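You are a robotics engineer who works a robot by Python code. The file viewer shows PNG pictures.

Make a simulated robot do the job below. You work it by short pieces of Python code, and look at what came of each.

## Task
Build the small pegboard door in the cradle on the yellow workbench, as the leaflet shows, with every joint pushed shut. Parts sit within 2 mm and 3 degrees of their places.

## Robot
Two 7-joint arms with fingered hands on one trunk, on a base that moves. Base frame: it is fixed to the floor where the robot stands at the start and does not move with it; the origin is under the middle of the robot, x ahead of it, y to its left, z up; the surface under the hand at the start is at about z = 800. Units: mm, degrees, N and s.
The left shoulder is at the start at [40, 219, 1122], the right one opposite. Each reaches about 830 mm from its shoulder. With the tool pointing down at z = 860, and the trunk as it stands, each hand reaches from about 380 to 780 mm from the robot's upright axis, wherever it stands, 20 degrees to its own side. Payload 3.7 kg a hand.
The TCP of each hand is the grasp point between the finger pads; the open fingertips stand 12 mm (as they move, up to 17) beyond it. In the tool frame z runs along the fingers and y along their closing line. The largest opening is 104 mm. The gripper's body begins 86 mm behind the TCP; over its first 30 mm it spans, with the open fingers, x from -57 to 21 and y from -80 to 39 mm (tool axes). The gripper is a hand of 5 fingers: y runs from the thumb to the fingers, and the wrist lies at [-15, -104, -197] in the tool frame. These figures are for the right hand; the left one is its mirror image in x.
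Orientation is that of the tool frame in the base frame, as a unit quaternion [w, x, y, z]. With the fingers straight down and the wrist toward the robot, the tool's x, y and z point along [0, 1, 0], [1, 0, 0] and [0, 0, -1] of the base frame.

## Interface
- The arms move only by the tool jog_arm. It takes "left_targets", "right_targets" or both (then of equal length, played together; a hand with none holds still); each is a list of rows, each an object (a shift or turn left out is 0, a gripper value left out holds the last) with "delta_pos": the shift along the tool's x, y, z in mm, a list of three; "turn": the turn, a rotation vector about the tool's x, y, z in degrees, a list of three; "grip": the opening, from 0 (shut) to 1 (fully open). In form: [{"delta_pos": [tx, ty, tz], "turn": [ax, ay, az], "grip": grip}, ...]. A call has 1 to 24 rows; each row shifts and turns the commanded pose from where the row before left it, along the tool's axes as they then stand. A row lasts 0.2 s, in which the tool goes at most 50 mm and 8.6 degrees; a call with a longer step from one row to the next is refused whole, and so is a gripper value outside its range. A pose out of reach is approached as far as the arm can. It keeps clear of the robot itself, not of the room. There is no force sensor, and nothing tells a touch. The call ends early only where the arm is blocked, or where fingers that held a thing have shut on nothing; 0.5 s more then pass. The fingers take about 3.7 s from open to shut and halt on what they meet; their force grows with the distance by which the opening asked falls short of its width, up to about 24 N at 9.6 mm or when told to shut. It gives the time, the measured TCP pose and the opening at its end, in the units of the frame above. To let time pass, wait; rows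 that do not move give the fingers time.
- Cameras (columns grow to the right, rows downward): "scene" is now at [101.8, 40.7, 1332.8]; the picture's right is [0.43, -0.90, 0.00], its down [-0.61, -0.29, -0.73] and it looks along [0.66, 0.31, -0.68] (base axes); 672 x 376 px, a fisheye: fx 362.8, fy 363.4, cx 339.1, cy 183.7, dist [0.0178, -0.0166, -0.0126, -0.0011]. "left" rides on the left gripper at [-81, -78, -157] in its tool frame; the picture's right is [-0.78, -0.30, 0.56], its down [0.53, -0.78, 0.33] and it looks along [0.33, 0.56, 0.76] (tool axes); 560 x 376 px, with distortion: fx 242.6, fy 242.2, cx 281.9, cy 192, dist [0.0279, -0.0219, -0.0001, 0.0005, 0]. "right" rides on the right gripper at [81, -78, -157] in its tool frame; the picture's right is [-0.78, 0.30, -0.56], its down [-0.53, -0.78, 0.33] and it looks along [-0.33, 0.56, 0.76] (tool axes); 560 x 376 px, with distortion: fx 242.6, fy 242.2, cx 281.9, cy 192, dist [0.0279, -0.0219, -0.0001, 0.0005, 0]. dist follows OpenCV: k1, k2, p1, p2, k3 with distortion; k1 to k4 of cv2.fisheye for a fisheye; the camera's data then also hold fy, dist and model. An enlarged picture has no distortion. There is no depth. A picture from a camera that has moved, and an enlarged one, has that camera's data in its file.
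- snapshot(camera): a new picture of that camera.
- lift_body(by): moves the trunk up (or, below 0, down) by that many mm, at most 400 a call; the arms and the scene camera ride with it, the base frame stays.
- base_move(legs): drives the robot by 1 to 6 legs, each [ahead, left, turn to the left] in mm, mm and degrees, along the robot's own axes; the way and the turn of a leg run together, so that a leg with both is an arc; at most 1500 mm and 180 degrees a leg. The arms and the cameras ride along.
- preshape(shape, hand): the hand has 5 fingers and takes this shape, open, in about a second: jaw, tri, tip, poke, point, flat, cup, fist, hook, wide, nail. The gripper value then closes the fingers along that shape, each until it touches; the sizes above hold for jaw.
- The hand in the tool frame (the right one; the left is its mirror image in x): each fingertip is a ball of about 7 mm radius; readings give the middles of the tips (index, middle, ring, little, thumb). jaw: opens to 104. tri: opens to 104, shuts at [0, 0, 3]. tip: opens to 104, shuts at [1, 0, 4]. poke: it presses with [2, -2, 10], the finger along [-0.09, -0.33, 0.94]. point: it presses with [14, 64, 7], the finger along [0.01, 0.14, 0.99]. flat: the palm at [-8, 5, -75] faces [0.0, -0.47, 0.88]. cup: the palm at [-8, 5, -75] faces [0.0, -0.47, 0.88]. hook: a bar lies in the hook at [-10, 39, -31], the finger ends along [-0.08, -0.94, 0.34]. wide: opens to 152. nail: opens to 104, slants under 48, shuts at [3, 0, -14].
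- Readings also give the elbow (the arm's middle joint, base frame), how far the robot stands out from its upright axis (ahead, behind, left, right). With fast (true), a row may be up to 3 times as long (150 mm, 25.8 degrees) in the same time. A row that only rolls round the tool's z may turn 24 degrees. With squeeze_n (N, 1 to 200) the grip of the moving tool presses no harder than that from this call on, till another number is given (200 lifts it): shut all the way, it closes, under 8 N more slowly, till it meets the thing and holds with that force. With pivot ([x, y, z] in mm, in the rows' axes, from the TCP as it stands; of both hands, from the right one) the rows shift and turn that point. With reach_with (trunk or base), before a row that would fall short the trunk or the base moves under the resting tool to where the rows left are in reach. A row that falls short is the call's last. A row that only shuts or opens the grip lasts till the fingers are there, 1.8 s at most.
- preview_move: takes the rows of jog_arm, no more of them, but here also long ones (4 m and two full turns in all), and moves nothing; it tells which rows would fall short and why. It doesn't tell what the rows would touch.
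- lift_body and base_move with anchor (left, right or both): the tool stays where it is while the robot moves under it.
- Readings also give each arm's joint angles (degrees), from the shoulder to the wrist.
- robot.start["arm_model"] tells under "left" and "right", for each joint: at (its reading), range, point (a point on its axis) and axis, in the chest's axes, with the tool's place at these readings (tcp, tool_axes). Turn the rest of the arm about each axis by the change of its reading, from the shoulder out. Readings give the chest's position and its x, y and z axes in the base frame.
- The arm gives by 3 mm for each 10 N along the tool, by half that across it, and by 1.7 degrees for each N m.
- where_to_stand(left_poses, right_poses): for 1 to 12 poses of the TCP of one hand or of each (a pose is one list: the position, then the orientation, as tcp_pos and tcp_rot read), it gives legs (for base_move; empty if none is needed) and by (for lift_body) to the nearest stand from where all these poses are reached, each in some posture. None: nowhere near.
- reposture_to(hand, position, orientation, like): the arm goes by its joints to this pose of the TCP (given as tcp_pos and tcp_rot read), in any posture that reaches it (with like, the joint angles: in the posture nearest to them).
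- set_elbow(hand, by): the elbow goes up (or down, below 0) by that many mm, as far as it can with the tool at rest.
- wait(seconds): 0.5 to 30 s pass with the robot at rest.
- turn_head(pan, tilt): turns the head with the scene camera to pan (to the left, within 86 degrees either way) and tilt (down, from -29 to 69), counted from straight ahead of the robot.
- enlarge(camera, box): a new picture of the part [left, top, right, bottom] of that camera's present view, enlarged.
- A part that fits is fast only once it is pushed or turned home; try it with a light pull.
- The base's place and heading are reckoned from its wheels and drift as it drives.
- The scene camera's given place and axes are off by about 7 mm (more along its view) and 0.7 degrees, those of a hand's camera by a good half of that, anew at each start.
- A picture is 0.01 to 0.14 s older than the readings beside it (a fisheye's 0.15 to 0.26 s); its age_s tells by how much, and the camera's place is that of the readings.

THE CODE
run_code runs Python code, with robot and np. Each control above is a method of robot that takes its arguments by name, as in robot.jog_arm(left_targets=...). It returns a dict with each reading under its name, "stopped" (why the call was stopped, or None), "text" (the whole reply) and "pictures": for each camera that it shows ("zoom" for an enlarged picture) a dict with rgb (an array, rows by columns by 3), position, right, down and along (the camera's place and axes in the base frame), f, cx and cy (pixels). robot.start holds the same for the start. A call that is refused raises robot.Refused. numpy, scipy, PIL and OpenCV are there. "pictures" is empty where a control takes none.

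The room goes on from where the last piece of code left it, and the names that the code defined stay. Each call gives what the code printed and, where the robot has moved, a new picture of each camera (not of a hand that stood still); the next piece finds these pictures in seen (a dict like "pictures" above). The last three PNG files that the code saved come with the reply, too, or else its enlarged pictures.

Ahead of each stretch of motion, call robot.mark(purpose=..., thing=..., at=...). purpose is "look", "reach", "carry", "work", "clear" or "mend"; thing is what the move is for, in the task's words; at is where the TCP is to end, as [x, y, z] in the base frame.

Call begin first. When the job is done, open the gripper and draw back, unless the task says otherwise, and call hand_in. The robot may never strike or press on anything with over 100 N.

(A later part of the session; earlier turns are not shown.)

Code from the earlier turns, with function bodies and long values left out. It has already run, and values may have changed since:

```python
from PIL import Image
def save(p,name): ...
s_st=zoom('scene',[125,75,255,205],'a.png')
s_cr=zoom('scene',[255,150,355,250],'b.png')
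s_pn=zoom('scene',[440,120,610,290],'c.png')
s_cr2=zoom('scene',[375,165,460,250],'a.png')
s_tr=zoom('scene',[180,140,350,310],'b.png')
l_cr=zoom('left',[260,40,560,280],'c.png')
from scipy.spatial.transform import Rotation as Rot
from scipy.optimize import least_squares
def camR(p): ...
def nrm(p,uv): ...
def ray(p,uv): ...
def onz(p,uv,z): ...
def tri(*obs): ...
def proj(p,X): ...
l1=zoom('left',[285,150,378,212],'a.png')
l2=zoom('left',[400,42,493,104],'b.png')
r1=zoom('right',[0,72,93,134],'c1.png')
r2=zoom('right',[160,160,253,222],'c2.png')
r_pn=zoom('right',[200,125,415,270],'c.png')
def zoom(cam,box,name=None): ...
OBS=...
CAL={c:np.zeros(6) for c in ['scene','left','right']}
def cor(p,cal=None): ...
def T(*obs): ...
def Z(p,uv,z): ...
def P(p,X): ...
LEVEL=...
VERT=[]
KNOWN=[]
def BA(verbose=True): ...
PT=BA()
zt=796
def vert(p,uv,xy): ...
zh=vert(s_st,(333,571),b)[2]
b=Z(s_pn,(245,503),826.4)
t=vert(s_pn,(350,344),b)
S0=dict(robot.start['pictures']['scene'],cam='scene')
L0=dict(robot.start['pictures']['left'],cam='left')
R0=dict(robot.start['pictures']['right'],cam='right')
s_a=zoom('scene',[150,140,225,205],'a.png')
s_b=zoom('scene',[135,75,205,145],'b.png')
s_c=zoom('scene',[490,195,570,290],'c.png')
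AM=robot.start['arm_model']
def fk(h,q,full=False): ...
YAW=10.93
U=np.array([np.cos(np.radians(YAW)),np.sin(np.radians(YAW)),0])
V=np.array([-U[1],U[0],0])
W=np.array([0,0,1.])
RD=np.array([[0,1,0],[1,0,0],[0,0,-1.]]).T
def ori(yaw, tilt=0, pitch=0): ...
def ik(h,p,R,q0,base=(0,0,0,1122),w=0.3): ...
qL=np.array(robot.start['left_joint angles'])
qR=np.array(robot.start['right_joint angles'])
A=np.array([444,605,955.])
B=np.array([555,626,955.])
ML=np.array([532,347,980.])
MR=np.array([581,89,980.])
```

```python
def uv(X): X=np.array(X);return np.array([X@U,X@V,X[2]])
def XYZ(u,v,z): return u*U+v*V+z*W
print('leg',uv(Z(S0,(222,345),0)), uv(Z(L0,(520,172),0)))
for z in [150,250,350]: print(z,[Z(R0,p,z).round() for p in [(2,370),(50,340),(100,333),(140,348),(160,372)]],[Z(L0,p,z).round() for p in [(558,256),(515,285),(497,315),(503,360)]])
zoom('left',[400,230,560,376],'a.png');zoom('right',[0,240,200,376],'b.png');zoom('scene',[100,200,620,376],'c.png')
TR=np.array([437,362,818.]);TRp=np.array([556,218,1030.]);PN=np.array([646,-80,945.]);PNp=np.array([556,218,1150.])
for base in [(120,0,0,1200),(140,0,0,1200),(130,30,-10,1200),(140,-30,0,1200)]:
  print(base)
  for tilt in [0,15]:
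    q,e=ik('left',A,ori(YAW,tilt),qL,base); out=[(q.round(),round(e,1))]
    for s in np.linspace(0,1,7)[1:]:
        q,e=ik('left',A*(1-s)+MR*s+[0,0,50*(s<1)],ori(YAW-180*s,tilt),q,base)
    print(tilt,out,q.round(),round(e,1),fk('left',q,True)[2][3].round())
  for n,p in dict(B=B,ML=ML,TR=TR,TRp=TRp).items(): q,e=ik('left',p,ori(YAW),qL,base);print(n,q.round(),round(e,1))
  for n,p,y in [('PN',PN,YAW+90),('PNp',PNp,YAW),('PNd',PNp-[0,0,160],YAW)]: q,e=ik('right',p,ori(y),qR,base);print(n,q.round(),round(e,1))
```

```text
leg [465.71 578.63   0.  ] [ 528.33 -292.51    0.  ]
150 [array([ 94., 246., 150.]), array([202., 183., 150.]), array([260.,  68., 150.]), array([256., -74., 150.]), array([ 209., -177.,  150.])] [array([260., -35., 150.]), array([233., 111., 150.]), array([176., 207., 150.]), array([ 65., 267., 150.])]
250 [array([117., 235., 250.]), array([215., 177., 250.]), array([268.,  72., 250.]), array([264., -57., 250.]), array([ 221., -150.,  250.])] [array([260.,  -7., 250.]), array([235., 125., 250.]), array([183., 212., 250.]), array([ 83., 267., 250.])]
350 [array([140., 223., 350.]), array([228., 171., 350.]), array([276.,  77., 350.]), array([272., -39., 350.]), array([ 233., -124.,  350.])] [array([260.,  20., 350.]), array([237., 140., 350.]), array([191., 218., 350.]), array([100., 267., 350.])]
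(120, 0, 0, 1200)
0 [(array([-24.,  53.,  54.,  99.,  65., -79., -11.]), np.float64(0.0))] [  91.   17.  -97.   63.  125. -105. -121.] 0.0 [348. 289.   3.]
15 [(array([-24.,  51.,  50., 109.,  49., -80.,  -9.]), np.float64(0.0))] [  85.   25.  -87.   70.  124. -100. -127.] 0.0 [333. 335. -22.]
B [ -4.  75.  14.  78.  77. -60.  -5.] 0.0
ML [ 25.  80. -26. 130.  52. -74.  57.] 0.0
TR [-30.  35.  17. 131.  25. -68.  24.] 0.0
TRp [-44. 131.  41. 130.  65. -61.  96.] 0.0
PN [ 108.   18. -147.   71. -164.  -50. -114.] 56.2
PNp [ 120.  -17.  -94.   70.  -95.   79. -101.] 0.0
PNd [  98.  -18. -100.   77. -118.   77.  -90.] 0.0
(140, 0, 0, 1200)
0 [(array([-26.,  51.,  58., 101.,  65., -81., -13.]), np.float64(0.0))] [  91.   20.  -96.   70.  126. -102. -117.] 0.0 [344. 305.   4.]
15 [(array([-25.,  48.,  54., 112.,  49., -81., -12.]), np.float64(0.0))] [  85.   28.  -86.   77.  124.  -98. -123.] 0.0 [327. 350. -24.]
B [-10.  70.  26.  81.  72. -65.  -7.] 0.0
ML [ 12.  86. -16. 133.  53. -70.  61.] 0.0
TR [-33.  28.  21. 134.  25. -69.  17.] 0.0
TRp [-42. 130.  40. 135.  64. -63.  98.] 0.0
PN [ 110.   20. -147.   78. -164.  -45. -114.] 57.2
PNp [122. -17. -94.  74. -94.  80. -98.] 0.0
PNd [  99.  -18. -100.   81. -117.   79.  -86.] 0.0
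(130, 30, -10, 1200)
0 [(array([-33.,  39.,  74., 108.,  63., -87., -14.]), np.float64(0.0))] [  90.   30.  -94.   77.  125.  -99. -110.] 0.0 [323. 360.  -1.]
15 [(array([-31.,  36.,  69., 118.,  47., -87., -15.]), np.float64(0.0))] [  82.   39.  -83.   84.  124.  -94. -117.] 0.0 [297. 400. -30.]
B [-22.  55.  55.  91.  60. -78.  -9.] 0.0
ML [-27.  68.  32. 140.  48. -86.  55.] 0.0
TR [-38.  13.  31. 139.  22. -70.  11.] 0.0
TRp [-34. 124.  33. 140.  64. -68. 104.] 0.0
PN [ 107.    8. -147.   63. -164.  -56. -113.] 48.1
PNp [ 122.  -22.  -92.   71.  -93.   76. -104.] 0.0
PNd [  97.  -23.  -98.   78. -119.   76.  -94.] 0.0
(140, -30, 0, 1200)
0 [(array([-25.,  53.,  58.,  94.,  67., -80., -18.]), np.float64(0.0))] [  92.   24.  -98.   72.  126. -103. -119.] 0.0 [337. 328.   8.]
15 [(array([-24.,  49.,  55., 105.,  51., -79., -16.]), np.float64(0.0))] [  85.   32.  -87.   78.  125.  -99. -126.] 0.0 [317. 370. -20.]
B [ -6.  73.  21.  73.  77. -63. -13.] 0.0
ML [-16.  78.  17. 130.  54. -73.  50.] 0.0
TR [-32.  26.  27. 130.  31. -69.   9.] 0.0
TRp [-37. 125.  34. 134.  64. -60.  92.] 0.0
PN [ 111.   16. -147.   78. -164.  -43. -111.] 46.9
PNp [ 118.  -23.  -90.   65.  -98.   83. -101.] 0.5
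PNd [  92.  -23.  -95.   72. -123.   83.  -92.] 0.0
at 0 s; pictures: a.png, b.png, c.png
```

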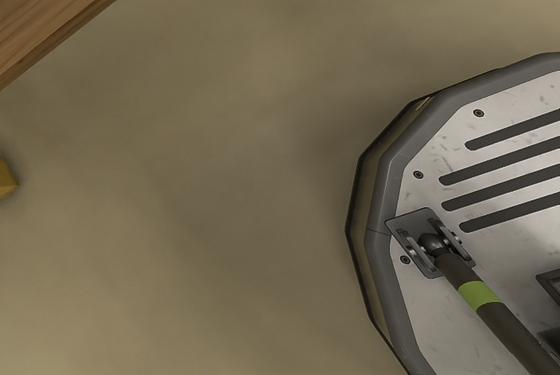

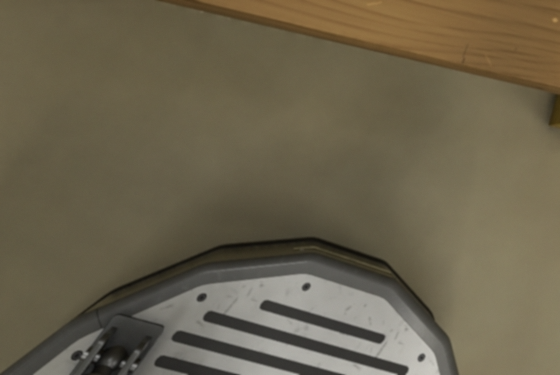

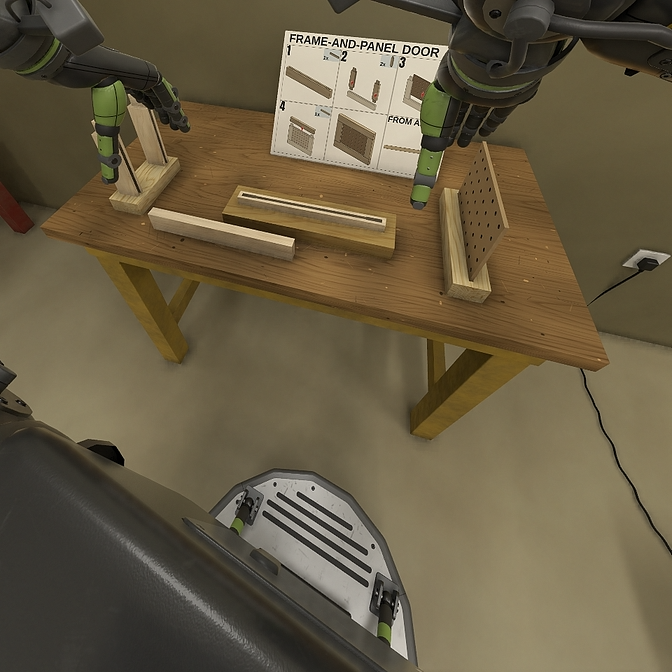

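```python
base=(130,0,0,1200)
rng=np.random.default_rng(0)
rg=np.array(AM['right']['range'])
for tilt in [0,-25,25]:
  sols=[]
  for i in range(25):
    q,e=ik('right',PN,ori(YAW+90,tilt),rng.uniform(rg[:,0],rg[:,1]),base)
    if e<1 and not any(np.abs(q-s).max()<15 for s in sols): sols.append(q);print(tilt,q.round(),fk('right',q,True)[2][3].round())
ST=dict(robot.start)
def Rq(q): return Rot.from_quat([q[1],q[2],q[3],q[0]]).as_matrix()
def qR_(R): q=Rot.from_matrix(R).as_quat(); return [float(q[3]),float(q[0]),float(q[1]),float(q[2])]
def pose(h,s=None): s=s or ST; return np.array(s[h+'_tcp_pos'],float),Rq(s[h+'_tcp_rot'])
def rows_from(p0,R0,poses):
    rows=[]
    for x in poses:
        p,R=x[0],x[1]
        row={'delta_pos':[float(a) for a in R0.T@(np.array(p)-p0)],'turn':[float(a) for a in np.degrees(Rot.from_matrix(R0.T@R).as_rotvec())]}
        if len(x)>2 and x[2] is not None: row['grip']=float(x[2])
        rows.append(row);p0,R0=np.array(p,float),R
    return rows
sh=np.array([130,0,78])
print(robot.preview_move(right_targets=rows_from(*pose('right'),[(PN+[0,0,100]-sh,ori(YAW+90)),(PN-sh,ori(YAW+90))]))['text'])
print(robot.preview_move(left_targets=rows_from(*pose('left'),[(A+[0,0,100]-sh,ori(YAW)),(A-sh,ori(YAW)),(A+[0,0,60]-sh,ori(YAW)),((A+MR)/2+[0,0,60]-sh,ori(YAW-90)),(MR+[0,0,60]-sh,ori(YAW-180)),(MR-sh,ori(YAW-180))]))['text'])
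```

```text
0 [  99.   26. -119.   72.  -35.   56.  102.] [ 329. -346.   38.]
0 [ 77.  29. -79.  72. -70.  73. 116.] [ 319. -360.  -60.]
0 [ 65.  25. -55.  72.  93. -86. -61.] [ 311. -338. -116.]
0 [ 73.  28. -71.  72. 104. -77. -63.] [ 316. -355.  -80.]
0 [ 87.  30. -96.  72. -56.  65. 112.] [ 324. -361.  -17.]
-25 [  44.   26.  -34.   97. -110.   81.  113.] [ 252. -349. -198.]
-25 [ 71.  42. -76.  97. -88.  52. 118.] [ 276. -418.  -78.]
-25 [ 73.  42. -80.  97.  94. -49. -62.] [ 278. -420.  -67.]
-25 [ 61.  39. -63.  97.  86. -60. -62.] [ 269. -408. -115.]
25 [ 89. -18. 118.  29.  94. 108.  80.] [ 346. -141.  -17.]
25 [  78.    8.  -75.   29.  114. -101.  -70.] [ 350. -246.  -59.]
25 [ 83.   8. -95.  29. -47.  97. 108.] [ 353. -248.  -39.]
right hand would fall short: row 1, 2 (row 1: joint 7 at its end (1 is at the shoulder); short by 84.0 mm and 41.0 degrees; another posture of the arm reaches the last pose; with reach_with the robot looks for a place from which the rows are in reach)
right fingertips at the last pose, as now bent (base frame): [[499.0, -25.0, 865.0], [515.0, -21.0, 864.0], [532.0, -18.0, 868.0], [547.0, -17.0, 887.0], [527.0, -139.0, 866.0]]
every row is in reach
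left fingertips at the last pose, as now bent (base frame): [[392.0, 82.0, 900.0], [394.0, 66.0, 899.0], [396.0, 49.0, 903.0], [402.0, 34.0, 922.0], [508.0, 99.0, 901.0]]
at 0 s; pictures: scene
```

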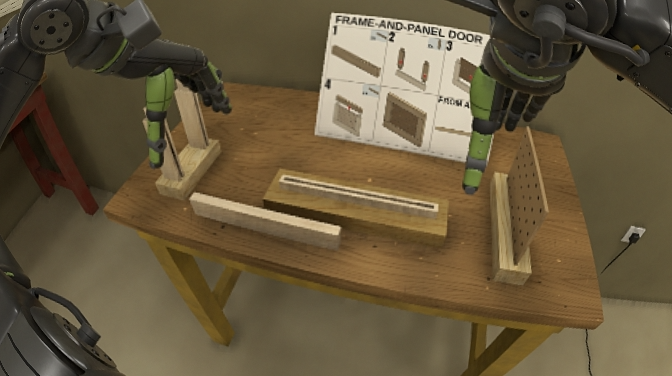

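```python
def upd(r,show=True):
    ST.update({k:v for k,v in r.items() if k!='pictures'})
    if show:
        print('stopped:',r['stopped'],'t',r['time_s'],'chest',r.get('chest position'),r.get('robot x, y, heading'))
        for h in ['left','right']:
            if h+'_tcp_pos' in r: print(h,r[h+'_tcp_pos'],r[h+'_tcp_rot'],'gap',r[h+'_finger_gap'],r[h+'_joint angles'])
    return r
def snap(cam):
    r=robot.snapshot(camera=cam); upd(r,False); p=r['pictures'][cam]; p['cam']=cam; return p
def zoomat(cam,X,mag=6,name=None):
    s=snap(cam); c=P(s,X)[0]; H,Wd=s['rgb'].shape[:2]
    if cam=='scene': w=h=672/mag*0.8
    else: w,h=560/mag,376/mag
    x0=np.clip(c[0]-w/2,0,Wd-w); y0=np.clip(c[1]-h/2,0,H-h)
    if not(0<=c[0]<Wd and 0<=c[1]<H): print('out of view',cam,c)
    z=zoom(cam,[x0,y0,x0+w,y0+h],name); z['st']=dict(ST); return z
def mosaic(ps,name,cols=2):
    ims=[p['rgb'] if isinstance(p,dict) else p for p in ps]; H=max(i.shape[0] for i in ims);Wd=max(i.shape[1] for i in ims)
    n=(len(ims)+cols-1)//cols; M=np.zeros((H*n,Wd*cols,3),np.uint8)
    for k,i in enumerate(ims): M[(k//cols)*H:(k//cols)*H+i.shape[0],(k%cols)*Wd:(k%cols)*Wd+i.shape[1]]=i
    Image.fromarray(M).save(name)
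mL=np.mean([PT[k] for k in ['mLon','mLof','mLin','mLif']],0);mR=np.mean([PT[k] for k in ['mRon','mRof','mRin','mRif']],0)
robot.mark(purpose='reach',thing='first stile',at=[444,605,955])
r=upd(robot.lift_body(by=80));print(r['text'])
V1={(c,e):zoomat(c,X) for c in ['scene','left','right'] for e,X in [('L',mL),('R',mR)]}
r=upd(robot.base_move(legs=[[130,0,0]]))
V2={(c,e):zoomat(c,X) for c in ['scene','left','right'] for e,X in [('L',mL),('R',mR)]}
```

```text
stopped: None t 1.6 chest [2.0, 2.3, 1201.1] [-1.1, 4.1, -0.1]
left [335.9, 347.4, 1171.1] [-0.002, 0.708, 0.707, -0.002] gap 103.7 [4.8, 89.7, 36.8, 131.0, 92.9, -93.7, 40.9]
right [426.1, 35.9, 1190.7] [0.0, 0.707, 0.707, -0.001] gap 103.6 [112.0, 12.2, -76.9, 103.0, -102.4, 102.6, -92.3]
time_s: 1.6
left_tcp_pos: [335.9, 347.4, 1171.1]
left_tcp_rot: [-0.002, 0.708, 0.707, -0.002]
left_finger_gap: 103.7
left_shape: jaw
left_fingertips: [[-5.5, 57.7, 2.9], [10.8, 59.1, 4.0], [28.2, 59.8, 0.1], [43.4, 57.7, -19.2], [-0.3, -58.9, 2.3]]
left_joint angles: [4.8, 89.7, 36.8, 131.0, 92.9, -93.7, 40.9]
left_elbow: [54.8, 534.3, 1214.1]
right_tcp_pos: [426.1, 35.9, 1190.7]
right_tcp_rot: [0.0, 0.707, 0.707, -0.001]
right_finger_gap: 103.6
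right_shape: jaw
right_fingertips: [[6.1, 57.8, 3.9], [-10.6, 58.6, 4.4], [-28.1, 58.7, 0.4], [-43.0, 57.4, -18.7], [0.2, -58.3, 2.0]]
right_joint angles: [112.0, 12.2, -76.9, 103.0, -102.4, 102.6, -92.3]
right_elbow: [331.7, -264.9, 1326.5]
trunk travel left (down, up): [-439.0, 32.0]
robot x, y, heading: [-1.1, 4.1, -0.1]
stands out: [501.0, 315.0, 605.0, 323.0]
chest position: [2.0, 2.3, 1201.1]
chest axes: [[1.0, 0.0, -0.0017], [0.0, 1.0, -0.0019], [0.0017, 0.0019, 1.0]]
head pan, tilt: [25.3, 42.8]
stopped: None t 3.4 chest [134.7, 1.7, 1200.8] [130.9, 0.2, 0.1]
left [468.1, 347.0, 1171.0] [-0.002, 0.708, 0.707, -0.003] gap 103.7 [4.8, 90.0, 36.7, 130.8, 93.0, -93.6, 40.8]
right [557.1, 35.1, 1192.2] [0.0, 0.707, 0.707, -0.001] gap 103.6 [112.0, 12.2, -76.9, 102.8, -102.4, 102.5, -92.4]
out of view right [-33.2  197.38]
at 3 s; pictures: scene, right, left, 049_zoom.png, 051_zoom.png, 053_zoom.png
```

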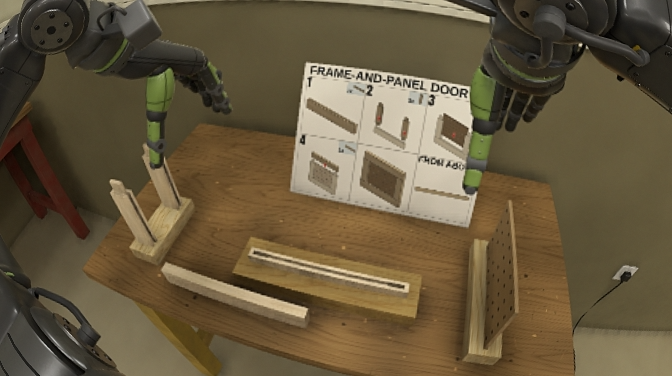

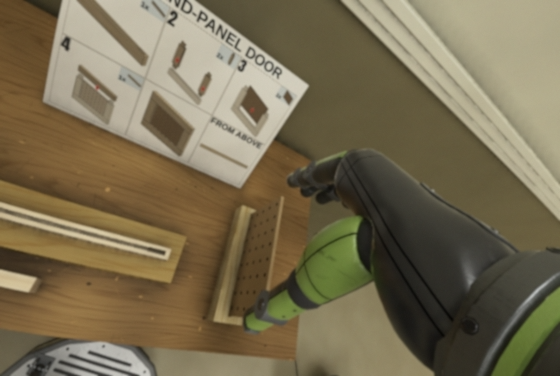

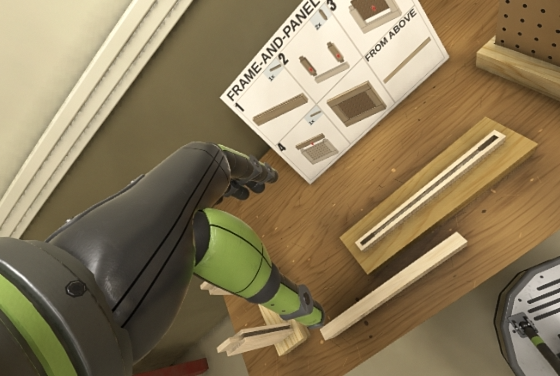

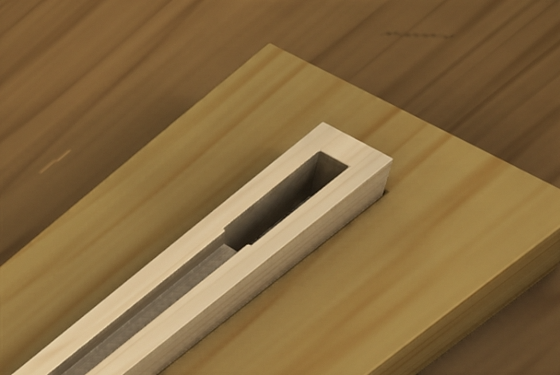

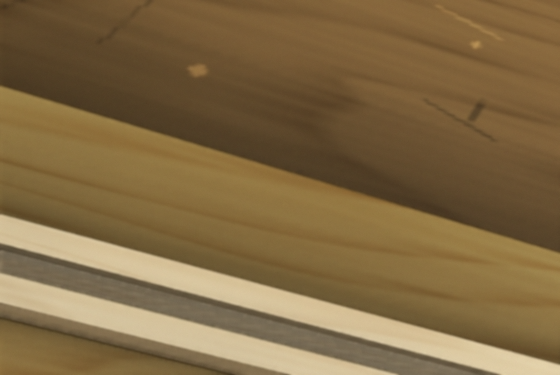

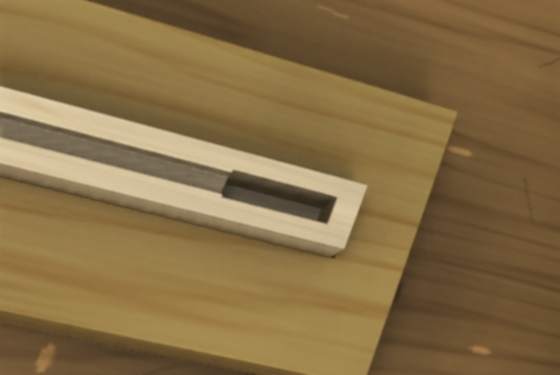

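```python
S2=snap('scene');L2=snap('left');R2=snap('right')
sA=zoom('scene',[95,165,150,220]);sA2=zoom('scene',[120,190,205,275])
lA=zoom('left',[195,270,335,364]); lA1=zoom('left',[200,310,293,372]); lA2=zoom('left',[255,300,348,362])
mosaic([sA,sA2],'a.png');mosaic([lA1,lA2],'b.png');save(lA,'c.png')
print(sA['f'],sA2['f'],lA1['f'])
```

```text
2506.8 2112.5 1469.7
at 3 s; pictures: a.png, b.png, c.png
```

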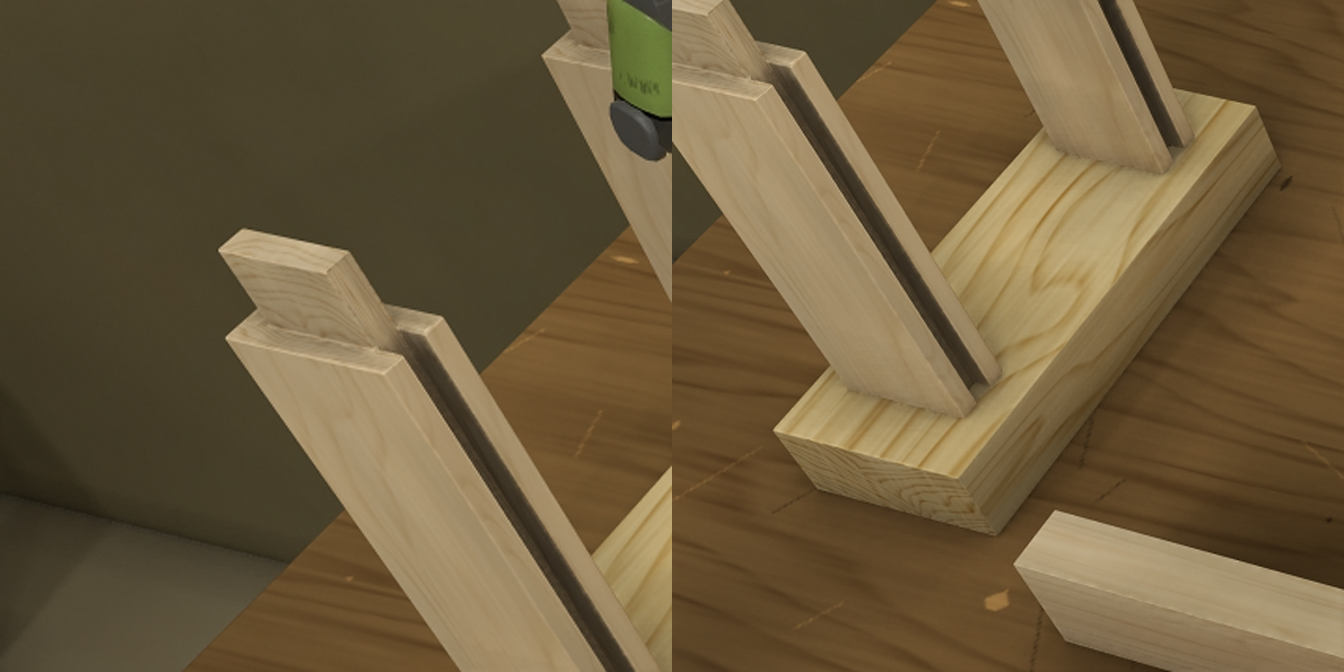

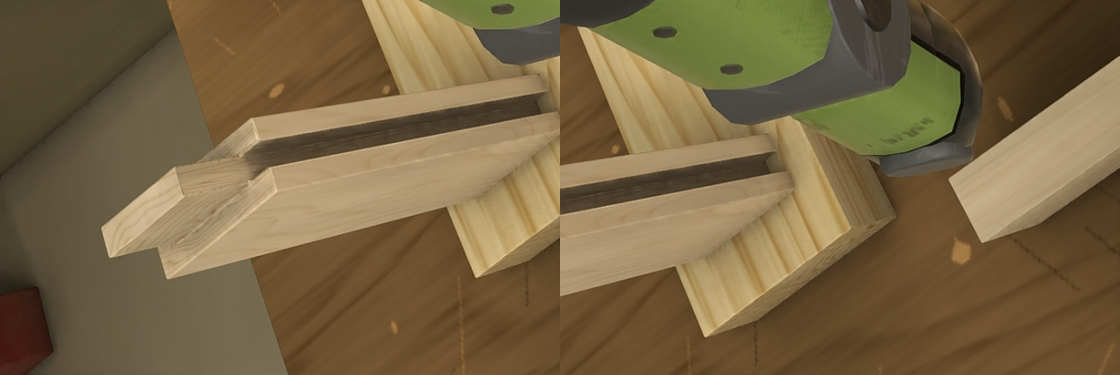

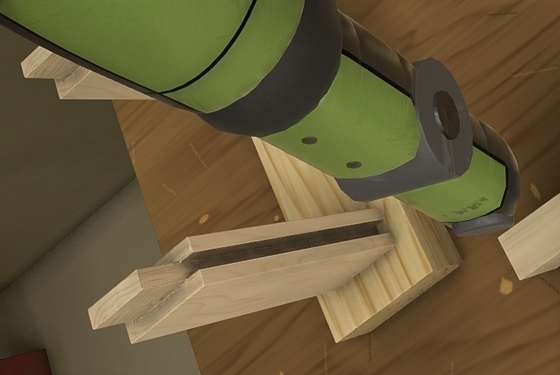

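```python
src=r'''
import numpy as np, cv2, itertools
from scipy.ndimage import map_coordinates, gaussian_filter, gaussian_filter1d
PAR={}   # name -> array
PRI={}   # name -> (mean, sigma)
def setp(n,v,s,m=None):
    PAR[n]=np.array(v,float); PRI[n]=(np.array(v if m is None else m,float),np.ones(len(v))*np.array(s,float))
def rv(a): return cv2.Rodrigues(np.radians(np.array(a,float)))[0]
def RZ(a): return rv([0,0,a])
def bpose(b,Pm=None):
    x=(Pm or PAR)[b]; return x[:3],RZ(x[3])@rv([x[4],x[5],0])
def boxsegs(lo,hi,tag):
    S={}
    for ax in range(3):
        o=[a for a in range(3) if a!=ax]
        for i,j in itertools.product([0,1],[0,1]):
            a=np.array(lo,float);a[o[0]]=(lo,hi)[i][o[0]];a[o[1]]=(lo,hi)[j][o[1]];b=a.copy();b[ax]=hi[ax]
            S[f'{tag}{"xyz"[ax]}{i}{j}']=(a,b)
    return S
KIND={}
def geom(b,Pm=None):
    Pm=Pm or PAR; k=KIND[b]; A=np.array
    if k=='rail':  # origin top centre
        L,Tk,mw,ml,mo,gw,H=Pm['d_rail']; bx=[([-Tk/2,-L/2,-H],[Tk/2,L/2,0])]; S=boxsegs(*bx[0],'b')
        for s in (-1,1):
            S[f'me{s}']=(A([-mw/2,s*(L/2-mo),0]),A([mw/2,s*(L/2-mo),0]))
            S[f'g{s}']=(A([s*gw/2,-(L/2-mo-ml),0]),A([s*gw/2,L/2-mo-ml,0]))
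            for t in (-1,1): S[f'ms{s}{t}']=(A([t*mw/2,s*(L/2-mo),0]),A([t*mw/2,s*(L/2-mo-ml),0]))
    elif k=='top':  # origin bottom centre
        L,Tk=Pm['d_rail'][:2];H=Pm['d_top'][0]; bx=[([-Tk/2,-L/2,0],[Tk/2,L/2,H])]; S=boxsegs(*bx[0],'b')
    elif k=='stile': # origin lower shoulder centre, groove at -y
        Tk,Wd,H,tt,tw,tl,gw,to=Pm['d_stile']; bx=[([-Tk/2,-Wd/2,0],[Tk/2,Wd/2,H]),([-tt/2,to-tw/2,H],[tt/2,to+tw/2,H+tl]),([-tt/2,to-tw/2,-tl],[tt/2,to+tw/2,0])]
        S=boxsegs(*bx[0],'b');S.update({n:v for n,v in boxsegs(*bx[1],'t').items() if n[1]=='z' or n[3]=='1'});S.update({n:v for n,v in boxsegs(*bx[2],'u').items() if n[1]=='z' or n[3]=='0'})
        for s in (-1,1): S[f'g{s}']=(A([s*gw/2,-Wd/2,0]),A([s*gw/2,-Wd/2,H]))
    else:  # box, origin top centre
        a,c,h=Pm['d_'+k]; bx=[([-a/2,-c/2,-h],[a/2,c/2,0])]; S=boxsegs(*bx[0],'b')
    return S,bx
def vkey(p):
    if 'vk' not in p:
        p['vk']='v_'+p['cam']+'_'+'_'.join('%.1f'%x for x in p['position'])+'_%.4f'%p['along'][0]; p['R0']=camR(p)
    if p['vk'] not in PAR: setp(p['vk'],np.zeros(6),[.5]*3+[.15]*3 if p['cam']!='scene' else [.4]*3+[.08]*3)
    return p['vk']
def vpose(p,Pm=None):
    k=vkey(p); Pm=Pm or PAR; c=Pm['c_'+p['cam']]+Pm[k]; R=p['R0']
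    o=np.array(p['position'])+R@c[:3]; R=R@rv(c[3:])
    if p.get('old'): d=Pm['drift']; o=RZ(d[2])@o+[d[0],d[1],0]; R=RZ(d[2])@R
    return o,R
def cor(p,cal=None):
    o,R=vpose(p); q=dict(p); q['position']=o; q['right'],q['down'],q['along']=R.T; return q
def hidden(o,X,bodies):
    hid=np.zeros(len(X),bool)
    for b in bodies:
        t,R=bpose(b); ol=(o-t)@R; Xl=(X-t)@R; d=Xl-ol; d[np.abs(d)<1e-9]=1e-9
        for lo,hi in geom(b)[1]:
            t1=(np.array(lo)+.03-ol)/d;t2=(np.array(hi)-.03-ol)/d
            tn=np.minimum(t1,t2).max(1);tf=np.maximum(t1,t2).min(1); hid|=(tn<tf)&(tn<1)&(tf>0)
    return hid
def samples(p,b,occ,step=2,skip=()):
    o,Rc=vpose(p); t,R=bpose(b); H,Wd=p['rgb'].shape[:2]; out={}
    for n,(a,c) in geom(b)[0].items():
        if any(n.startswith(s) for s in skip): continue
        a=R@a+t;c=R@c+t; E=(np.array([a,c])-o)@Rc
        if E[:,2].min()<20: continue
        e=E[:,:2]/E[:,2:]*p['f']+[p['cx'],p['cy']]; ln=np.linalg.norm(e[1]-e[0])
        if ln<10: continue
        s=np.arange(3,ln-3,step)/ln; px=e[0]+s[:,None]*(e[1]-e[0]); w=s/E[1,2]/(s/E[1,2]+(1-s)/E[0,2]); X=a+w[:,None]*(c-a)
        ok=(px[:,0]>3)&(px[:,0]<Wd-4)&(px[:,1]>3)&(px[:,1]<H-4)
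        if not ok.any(): continue
        px=px[ok];X=X[ok]; ok=~hidden(o,X,set(list(occ)+[b]))
        if ok.sum()>=3: d=(e[1]-e[0])/ln; out[n]=(px[ok],np.array([-d[1],d[0]]))
    return out
def handmask(p):
    if 'hm' not in p:
        im=gaussian_filter(p['rgb'].astype(float),(1.5,1.5,0)); r,g,b=im[...,0],im[...,1],im[...,2]
        m=(g>r*1.02)|((b>0.80*r)&(r<110))
        m=cv2.morphologyEx(m.astype(np.uint8),cv2.MORPH_OPEN,np.ones((25,25),np.uint8)); p['hm']=cv2.dilate(m,np.ones((13,13),np.uint8))>0
    return p['hm']
def coarse(p,S,rad=40):
    im=gaussian_filter(p['rgb'].astype(float),(1.3,1.3,0)); gy,gx=np.gradient(im.mean(2)); H,Wd=gx.shape
    gx=np.pad(gx,rad+1);gy=np.pad(gy,rad+1); sc=np.zeros((2*rad+1,2*rad+1))
    for n,(px,nn) in S:
        acc=np.zeros_like(sc); pp=px[::max(1,len(px)//25)]
        for x,y in np.round(pp).astype(int): acc+=np.clip(gx[y+1:y+2*rad+2,x+1:x+2*rad+2]*nn[0]+gy[y+1:y+2*rad+2,x+1:x+2*rad+2]*nn[1],-12,12)
        sc+=np.sqrt(np.abs(acc)/len(pp))*min(len(px),40)**.5
    j,i=np.unravel_index(gaussian_filter(sc,.7).argmax(),sc.shape); return np.array([i-rad,j-rad],float)
EOBS={}
def measure(p,bs,occ=(),rad=0,search=3,skip=(),shift=None,thr=2.5):
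    SS={b:samples(p,b,list(occ)+list(bs),skip=skip) for b in bs}
    sh=np.zeros(2) if shift is None else np.array(shift,float)
    if rad: sh=coarse(p,[x for S in SS.values() for x in S.items()],rad)
    im=p['rgb'].astype(float); ts=np.arange(-search-4,search+4.01,.25); hm=handmask(p); H,Wd=hm.shape
    for b,S in SS.items():
        ob=[]
        for n,(px,nn) in S.items():
            px=px+sh; px=px[(px[:,0]>3)&(px[:,0]<Wd-4)&(px[:,1]>3)&(px[:,1]<H-4)]
            px=px[~hm[px[:,1].astype(int),px[:,0].astype(int)]]
            if len(px)<3: continue
            for ch in np.array_split(px,int(np.clip(len(px)//9,1,6))):
                q=ch[:,None,:]+ts[None,:,None]*nn
                pr=np.stack([map_coordinates(im[...,k],[q[...,1],q[...,0]],order=1,mode='nearest').mean(0) for k in range(3)],1)
                g=np.linalg.norm(gaussian_filter1d(pr,3.2,axis=0,order=1),axis=1)*4/1.73
                pk=[i for i in range(1,len(ts)-1) if g[i]>=g[i-1] and g[i]>g[i+1] and abs(ts[i])<=search and g[i]>thr]
                if not pk: continue
                i=max(pk,key=lambda i:g[i]*np.exp(-(ts[i]/search)**2/2)); t=ts[i]+.25*.5*(g[i-1]-g[i+1])/(g[i-1]-2*g[i]+g[i+1])
                ob.append((n,ch.mean(0)+t*nn,min(1,g[i]/8)))
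        EOBS[(id(p),b)]=(p,b,[o[0] for o in ob],np.array([o[1] for o in ob]).reshape(-1,2),np.array([o[2] for o in ob]))
    return sh
def eres(e,Pm,G):
    p,b,ns,px,w=e
    if not len(ns): return np.zeros(0)
    if b not in G: G[b]=(geom(b,Pm)[0],)+bpose(b,Pm)
    S,t,R=G[b]; k=vkey(p)
    if k not in G: G[k]=vpose(p,Pm)
    o,Rc=G[k]; E=(np.array([S[n] for n in ns])@R.T+t-o)@Rc; l=np.cross(E[:,0],E[:,1]); l/=np.linalg.norm(l[:,:2],axis=1)[:,None]
    return l[:,0]*(px[:,0]-p['cx'])+l[:,1]*(px[:,1]-p['cy'])+l[:,2]*p['f']
SD={}
def solve(free,pics=None,bodies=None,views=True,extra=None,show=True):
    ids=None if pics is None else {id(p) for p in pics}
    es=[e for (i,b),e in EOBS.items() if (ids is None or i in ids) and (bodies is None or b in bodies) and len(e[2])]
    free=list(free)+(sorted({vkey(e[0]) for e in es}) if views else [])
    ix=np.cumsum([0]+[len(PAR[n]) for n in free])
    def un(x): Pm=dict(PAR);Pm.update({n:x[ix[i]:ix[i+1]] for i,n in enumerate(free)});return Pm
    def dep(e,n):
        p,b=e[:2]; return n in (b,vkey(p),'c_'+p['cam'],'d_'+KIND[b]) or (n=='drift' and p.get('old')) or (n=='d_rail' and KIND[b]=='top')
    x=np.concatenate([PAR[n] for n in free]); m=np.concatenate([PRI[n][0] for n in free]); s=np.concatenate([PRI[n][1] for n in free])
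    off=np.cumsum([0]+[len(e[2]) for e in es]); w0=np.concatenate([e[4] for e in es])/0.8
    for it in range(8):
        Pm=un(x);G={}; rs=[eres(e,Pm,G) for e in es]; r=np.concatenate(rs); ex=np.array(extra(Pm)) if extra else np.zeros(0)
        if it in (0,2,5):
            J=np.zeros((len(r),len(x))); Je=np.zeros((len(ex),len(x)))
            for i,n in enumerate(free):
                ds=[k for k,e in enumerate(es) if dep(e,n)]
                for j in range(ix[i],ix[i+1]):
                    x2=x.copy();x2[j]+=1e-3;P2=un(x2);G2={k:v for k,v in G.items() if (k in KIND)==(n[:2] in('v_','c_') or n=='drift')}
                    for k in ds: J[off[k]:off[k+1],j]=(eres(es[k],P2,G2)-rs[k])/1e-3
                    if extra: Je[:,j]=(np.array(extra(P2))-ex)/1e-3
        sc=[30,4,2,1.2,1,1,1,1][it]; w=w0/np.sqrt(1+(r/sc)**2)
        Hs=(J*w[:,None]).T@(J*w[:,None])+np.diag(1/s**2)+Je.T@Je; x=x-np.linalg.solve(Hs,J.T@(w*w*r)+(x-m)/s**2+Je.T@ex)
    PAR.update({n:v.copy() for n,v in un(x).items() if n in free}); sd=np.sqrt(np.diag(np.linalg.inv(Hs)))
    for i,n in enumerate(free): SD[n]=sd[ix[i]:ix[i+1]]
    if show:
        print('n',len(r),'median px %.2f'%np.median(np.abs(r)),'out %.2f'%np.mean(np.abs(r)>1.5))
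        for n in free:
            if not n.startswith('v_') or show==2: print(n[:24],PAR[n],SD[n])
def overlay(p,bs,occ=(),k=1):
    im=cv2.resize(p['rgb'].astype(np.uint8),None,fx=k,fy=k,interpolation=cv2.INTER_CUBIC)
    for b in bs:
        for n,(px,nn) in samples(p,b,list(occ)+list(bs),step=4).items():
            for x,y in (px+.5)*k-.5: cv2.circle(im,(int(x*16),int(y*16)),8,(0,90,255),-1,cv2.LINE_AA,4)
        if (id(p),b) in EOBS:
            for x,y in (EOBS[(id(p),b)][3]+.5)*k-.5: cv2.circle(im,(int(x*16),int(y*16)),24,(255,0,0),-1,cv2.LINE_AA,4)
    return im
'''
exec(src)
for c in ['scene','left','right']:
    s=1 if c=='scene' else .55; setp('c_'+c,CAL[c],np.array([4,4,6,.45,.45,.45])*s,np.zeros(6))
setp('drift',[0,0,0],[2,2,.2])
KIND.update(rail='rail',cradle='cradle')
setp('rail',[556.4,218,844.7,YAW,0,0],[20,20,20,3,.03,.03]);setp('d_rail',[308.9,20.1,8.45,31.4,7.2,6.6,45],[10,2,2,.01,2,2,.01])
setp('cradle',[556.8,218.2,824.35,YAW,0,0],[20,20,20,3,.01,.01]);setp('d_cradle',[92.2,354.7,37.5],[5,10,5])
old=[s_cr,s_cr2,l1,l2,r1,r2]+list(V1.values())
for p in old+[s_st,s_pn,s_tr,s_a,s_b,s_c,r_pn,l_cr,S0,L0,R0]: p['old']=True
new=[v for k,v in V2.items() if k!=('right','L')]
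RP=old+new
for p in RP: print(p['cam'],measure(p,['rail','cradle'],rad=30,search=4),end='; ')
import time;t=time.time()
GL=['c_scene','c_left','c_right','drift','rail','d_rail','cradle','d_cradle']
solve(GL,show=False)
for p in RP: measure(p,['rail','cradle'],search=2.5)
solve(GL,show=2);print(time.time()-t)
mosaic([overlay(p,['rail','cradle']) for p in new[:4]],'a.png')
```

```text
scene [ 0. -1.]; scene [0. 0.]; left [0. 0.]; left [-1.  0.]; right [-1. -1.]; right [0. 0.]; scene [2. 9.]; scene [-2.  9.]; left [ 2. -2.]; left [0. 0.]; right [2. 5.]; right [-1.  3.]; scene [3. 8.]; scene [-1.  8.]; left [8. 6.]; left [7. 9.]; right [-1. 10.]; n 1068 median px 0.09 out 0.00
c_scene [ 1.57 -2.07  8.84 -0.84 -0.29 -0.59] [1.91 1.69 2.21 0.09 0.15 0.13]
c_left [ 0.31  0.15 -0.79 -0.14  0.23  0.13] [1.59 1.6  2.04 0.13 0.12 0.14]
c_right [-0.42  0.53 -1.36  0.04 -0.04  0.22] [1.63 1.57 2.04 0.14 0.13 0.15]
drift [ 2.82 -0.08 -0.07] [0.78 0.9  0.08]
rail [550.93 215.32 854.64  10.9   -0.01  -0.  ] [2.   1.73 2.89 0.17 0.02 0.03]
d_rail [301.24  19.99   8.49  31.4    7.12   6.74  45.  ] [1.41 0.1  0.06 0.01 0.07 0.05 0.01]
cradle [550.9  215.31 835.35  10.9    0.     0.  ] [2.02 1.74 2.97 0.17 0.01 0.01]
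d_cradle [ 90.07 345.45  37.41] [0.42 1.62 0.23]
v_left_257.3_266.9_1250. [ 0.3  -0.01  0.19 -0.01  0.06  0.07] [0.44 0.45 0.4  0.09 0.09 0.09]
v_left_258.1_265.7_1329. [ 0.1   0.21  0.06 -0.14  0.06  0.02] [0.44 0.46 0.39 0.09 0.09 0.09]
v_left_390.6_265.5_1328. [-0.38 -0.19 -0.27  0.1  -0.04 -0.04] [0.44 0.47 0.4  0.1  0.1  0.09]
v_right_348.8_118.2_1271 [ 0.3   0.22 -0.43 -0.06 -0.01 -0.04] [0.44 0.45 0.42 0.09 0.09 0.09]
v_right_349.3_117.8_1351 [-0.26  0.05  0.31 -0.02 -0.01  0.02] [0.44 0.46 0.41 0.09 0.09 0.09]
v_right_481.3_116.6_1351 [-0.06 -0.24  0.09  0.1  -0.    0.1 ] [0.47 0.47 0.45 0.1  0.1  0.1 ]
v_scene_101.8_40.7_1332. [-0.02  0.12  0.71 -0.07  0.01  0.02] [0.38 0.37 0.31 0.05 0.05 0.05]
v_scene_102.9_40.8_1413. [ 0.03 -0.24 -0.28  0.04 -0.02 -0.01] [0.38 0.37 0.3  0.05 0.05 0.05]
v_scene_234.5_40.6_1413. [ 0.    0.1  -0.4   0.01  0.01 -0.02] [0.38 0.37 0.34 0.06 0.06 0.06]
0.6645009517669678
at 3 s; pictures: a.png
```

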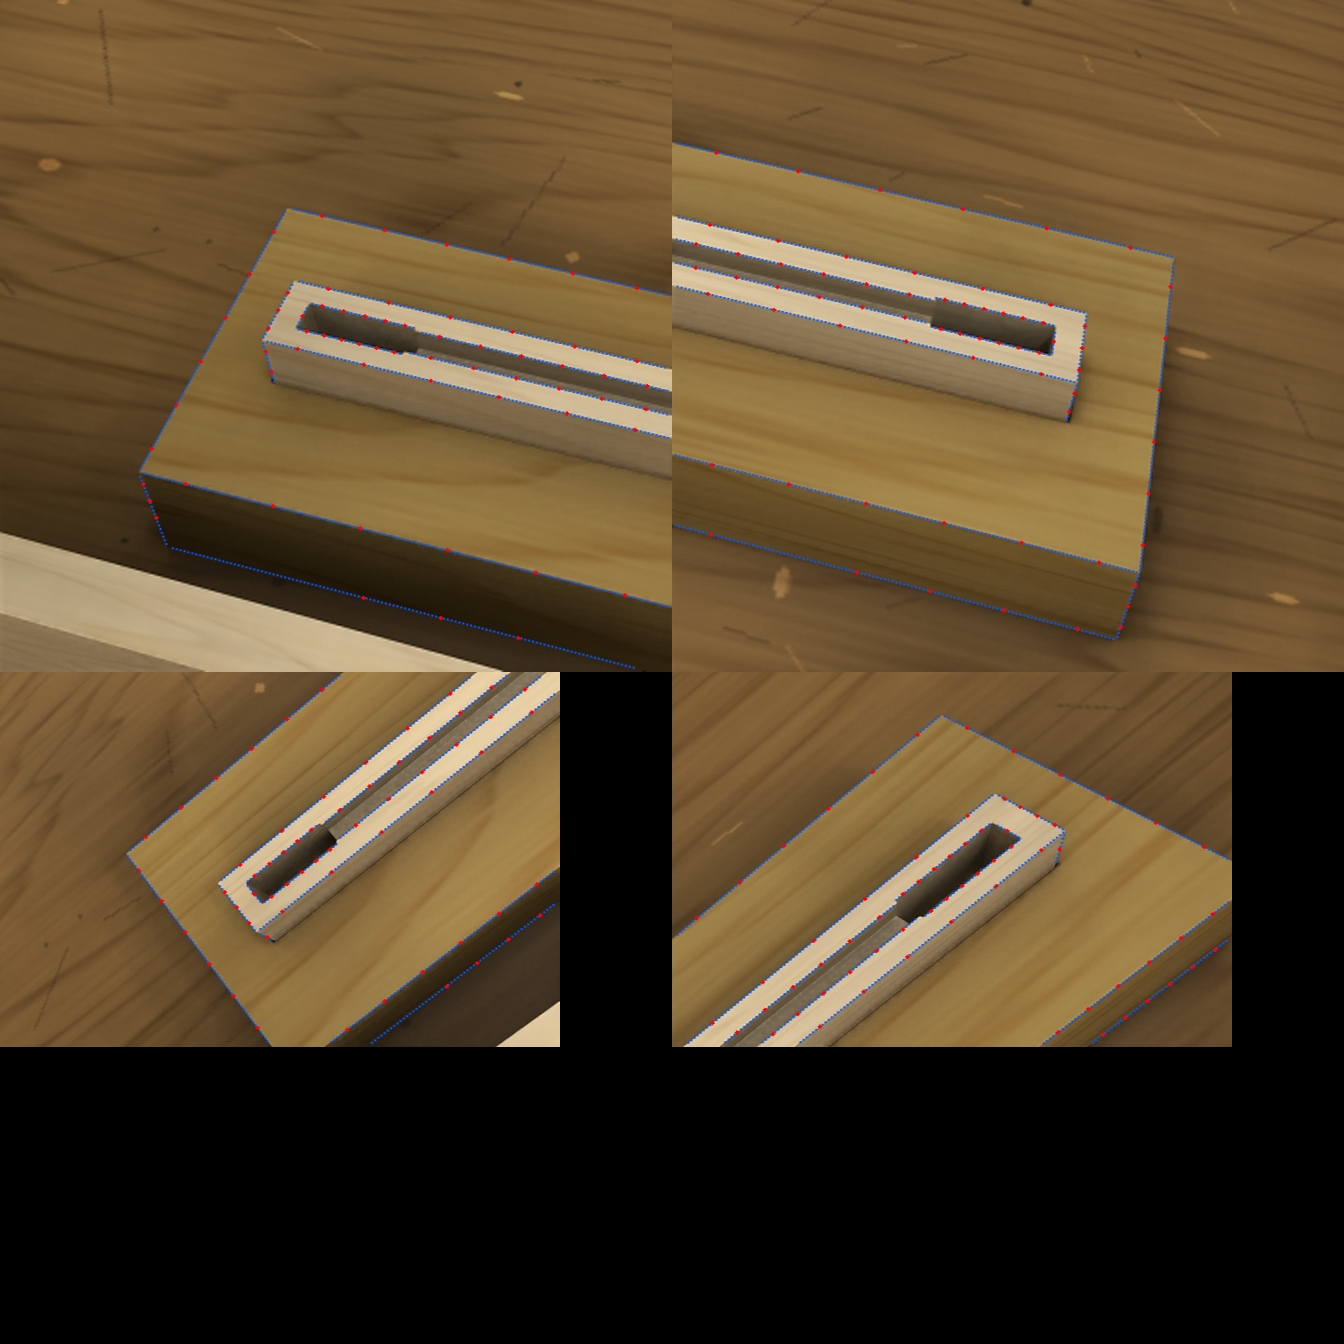

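```python
pts={'tNL':((219,249),(110,257)),'tFL':((242,229),(101,228)),'tNR':((325,273),(183,196)),'tFR':((347,251),(175,167)),'sNL':((226,337),(167,278)),'sNR':((386,375),(276,193)),'sFR':((442,316),(252,118))}
Q={k:T((sA,a),(lA1,b)) for k,(a,b) in pts.items()}
pts={'bNR':((290,417),(234,190)),'bFR':((330,373),(208,136)),'hNL':((102,431),(148,336)),'hNR':((289,477),(290,227)),'hNRb':((322,534),(335,217)),'trN':((342,564),(422,242)),'trF':((383,510),(388,180))}
Q.update({k:T((sA2,a),(lA2,b)) for k,(a,b) in pts.items()})
for k,(X,e) in Q.items(): print(k,uv(X),e)
zh=Q['hNR'][0][2]
print(uv(Z(sA2,(583,106),zh)),uv(Z(sA2,(493,173),zh)))
sT1=zoom('scene',[150,245,215,310]);sT2=zoom('scene',[265,280,330,345]);lT1=zoom('left',[305,290,398,352]);lT2=zoom('left',[400,215,493,277])
sP1=zoom('scene',[455,190,545,280]);sP2=zoom('scene',[450,280,540,370]);rP1=zoom('right',[200,190,310,264]);rP2=zoom('right',[190,260,300,334]);lP=zoom('left',[440,0,560,110])
lB=zoom('left',[185,260,278,322])
mosaic([sP1,sP2,rP1,rP2],'a.png');mosaic([sT2,lT2],'b.png')
```

```text
tNL [ 542.03  510.86 1009.15] [0.16 0.16]
tFL [ 549.83  512.28 1008.1 ] [0.18 0.18]
tNR [ 542.74  483.06 1007.86] [0.14 0.14]
tFR [ 549.45  482.07 1008.89] [0.06 0.06]
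sNL [536.52 519.29 983.36] [0.14 0.14]
sNR [536.52 475.54 982.44] [0.63 0.63]
sFR [555.39 474.23 984.04] [0.08 0.08]
bNR [536.47 476.06 832.85] [0.01 0.01]
bFR [556.51 477.71 829.77] [0.4 0.4]
hNL [516.3  531.73 832.  ] [0.24 0.24]
hNR [517.56 463.7  830.48] [0.42 0.42]
hNRb [516.62 463.97 798.75] [0.07 0.07]
trN [489.81 418.03 842.38] [0. 0.]
trF [509.39 418.11 842.32] [0.22 0.22]
[687.19 463.84 830.48] [648.81 476.67 830.48]
at 3 s; pictures: a.png, b.png
```

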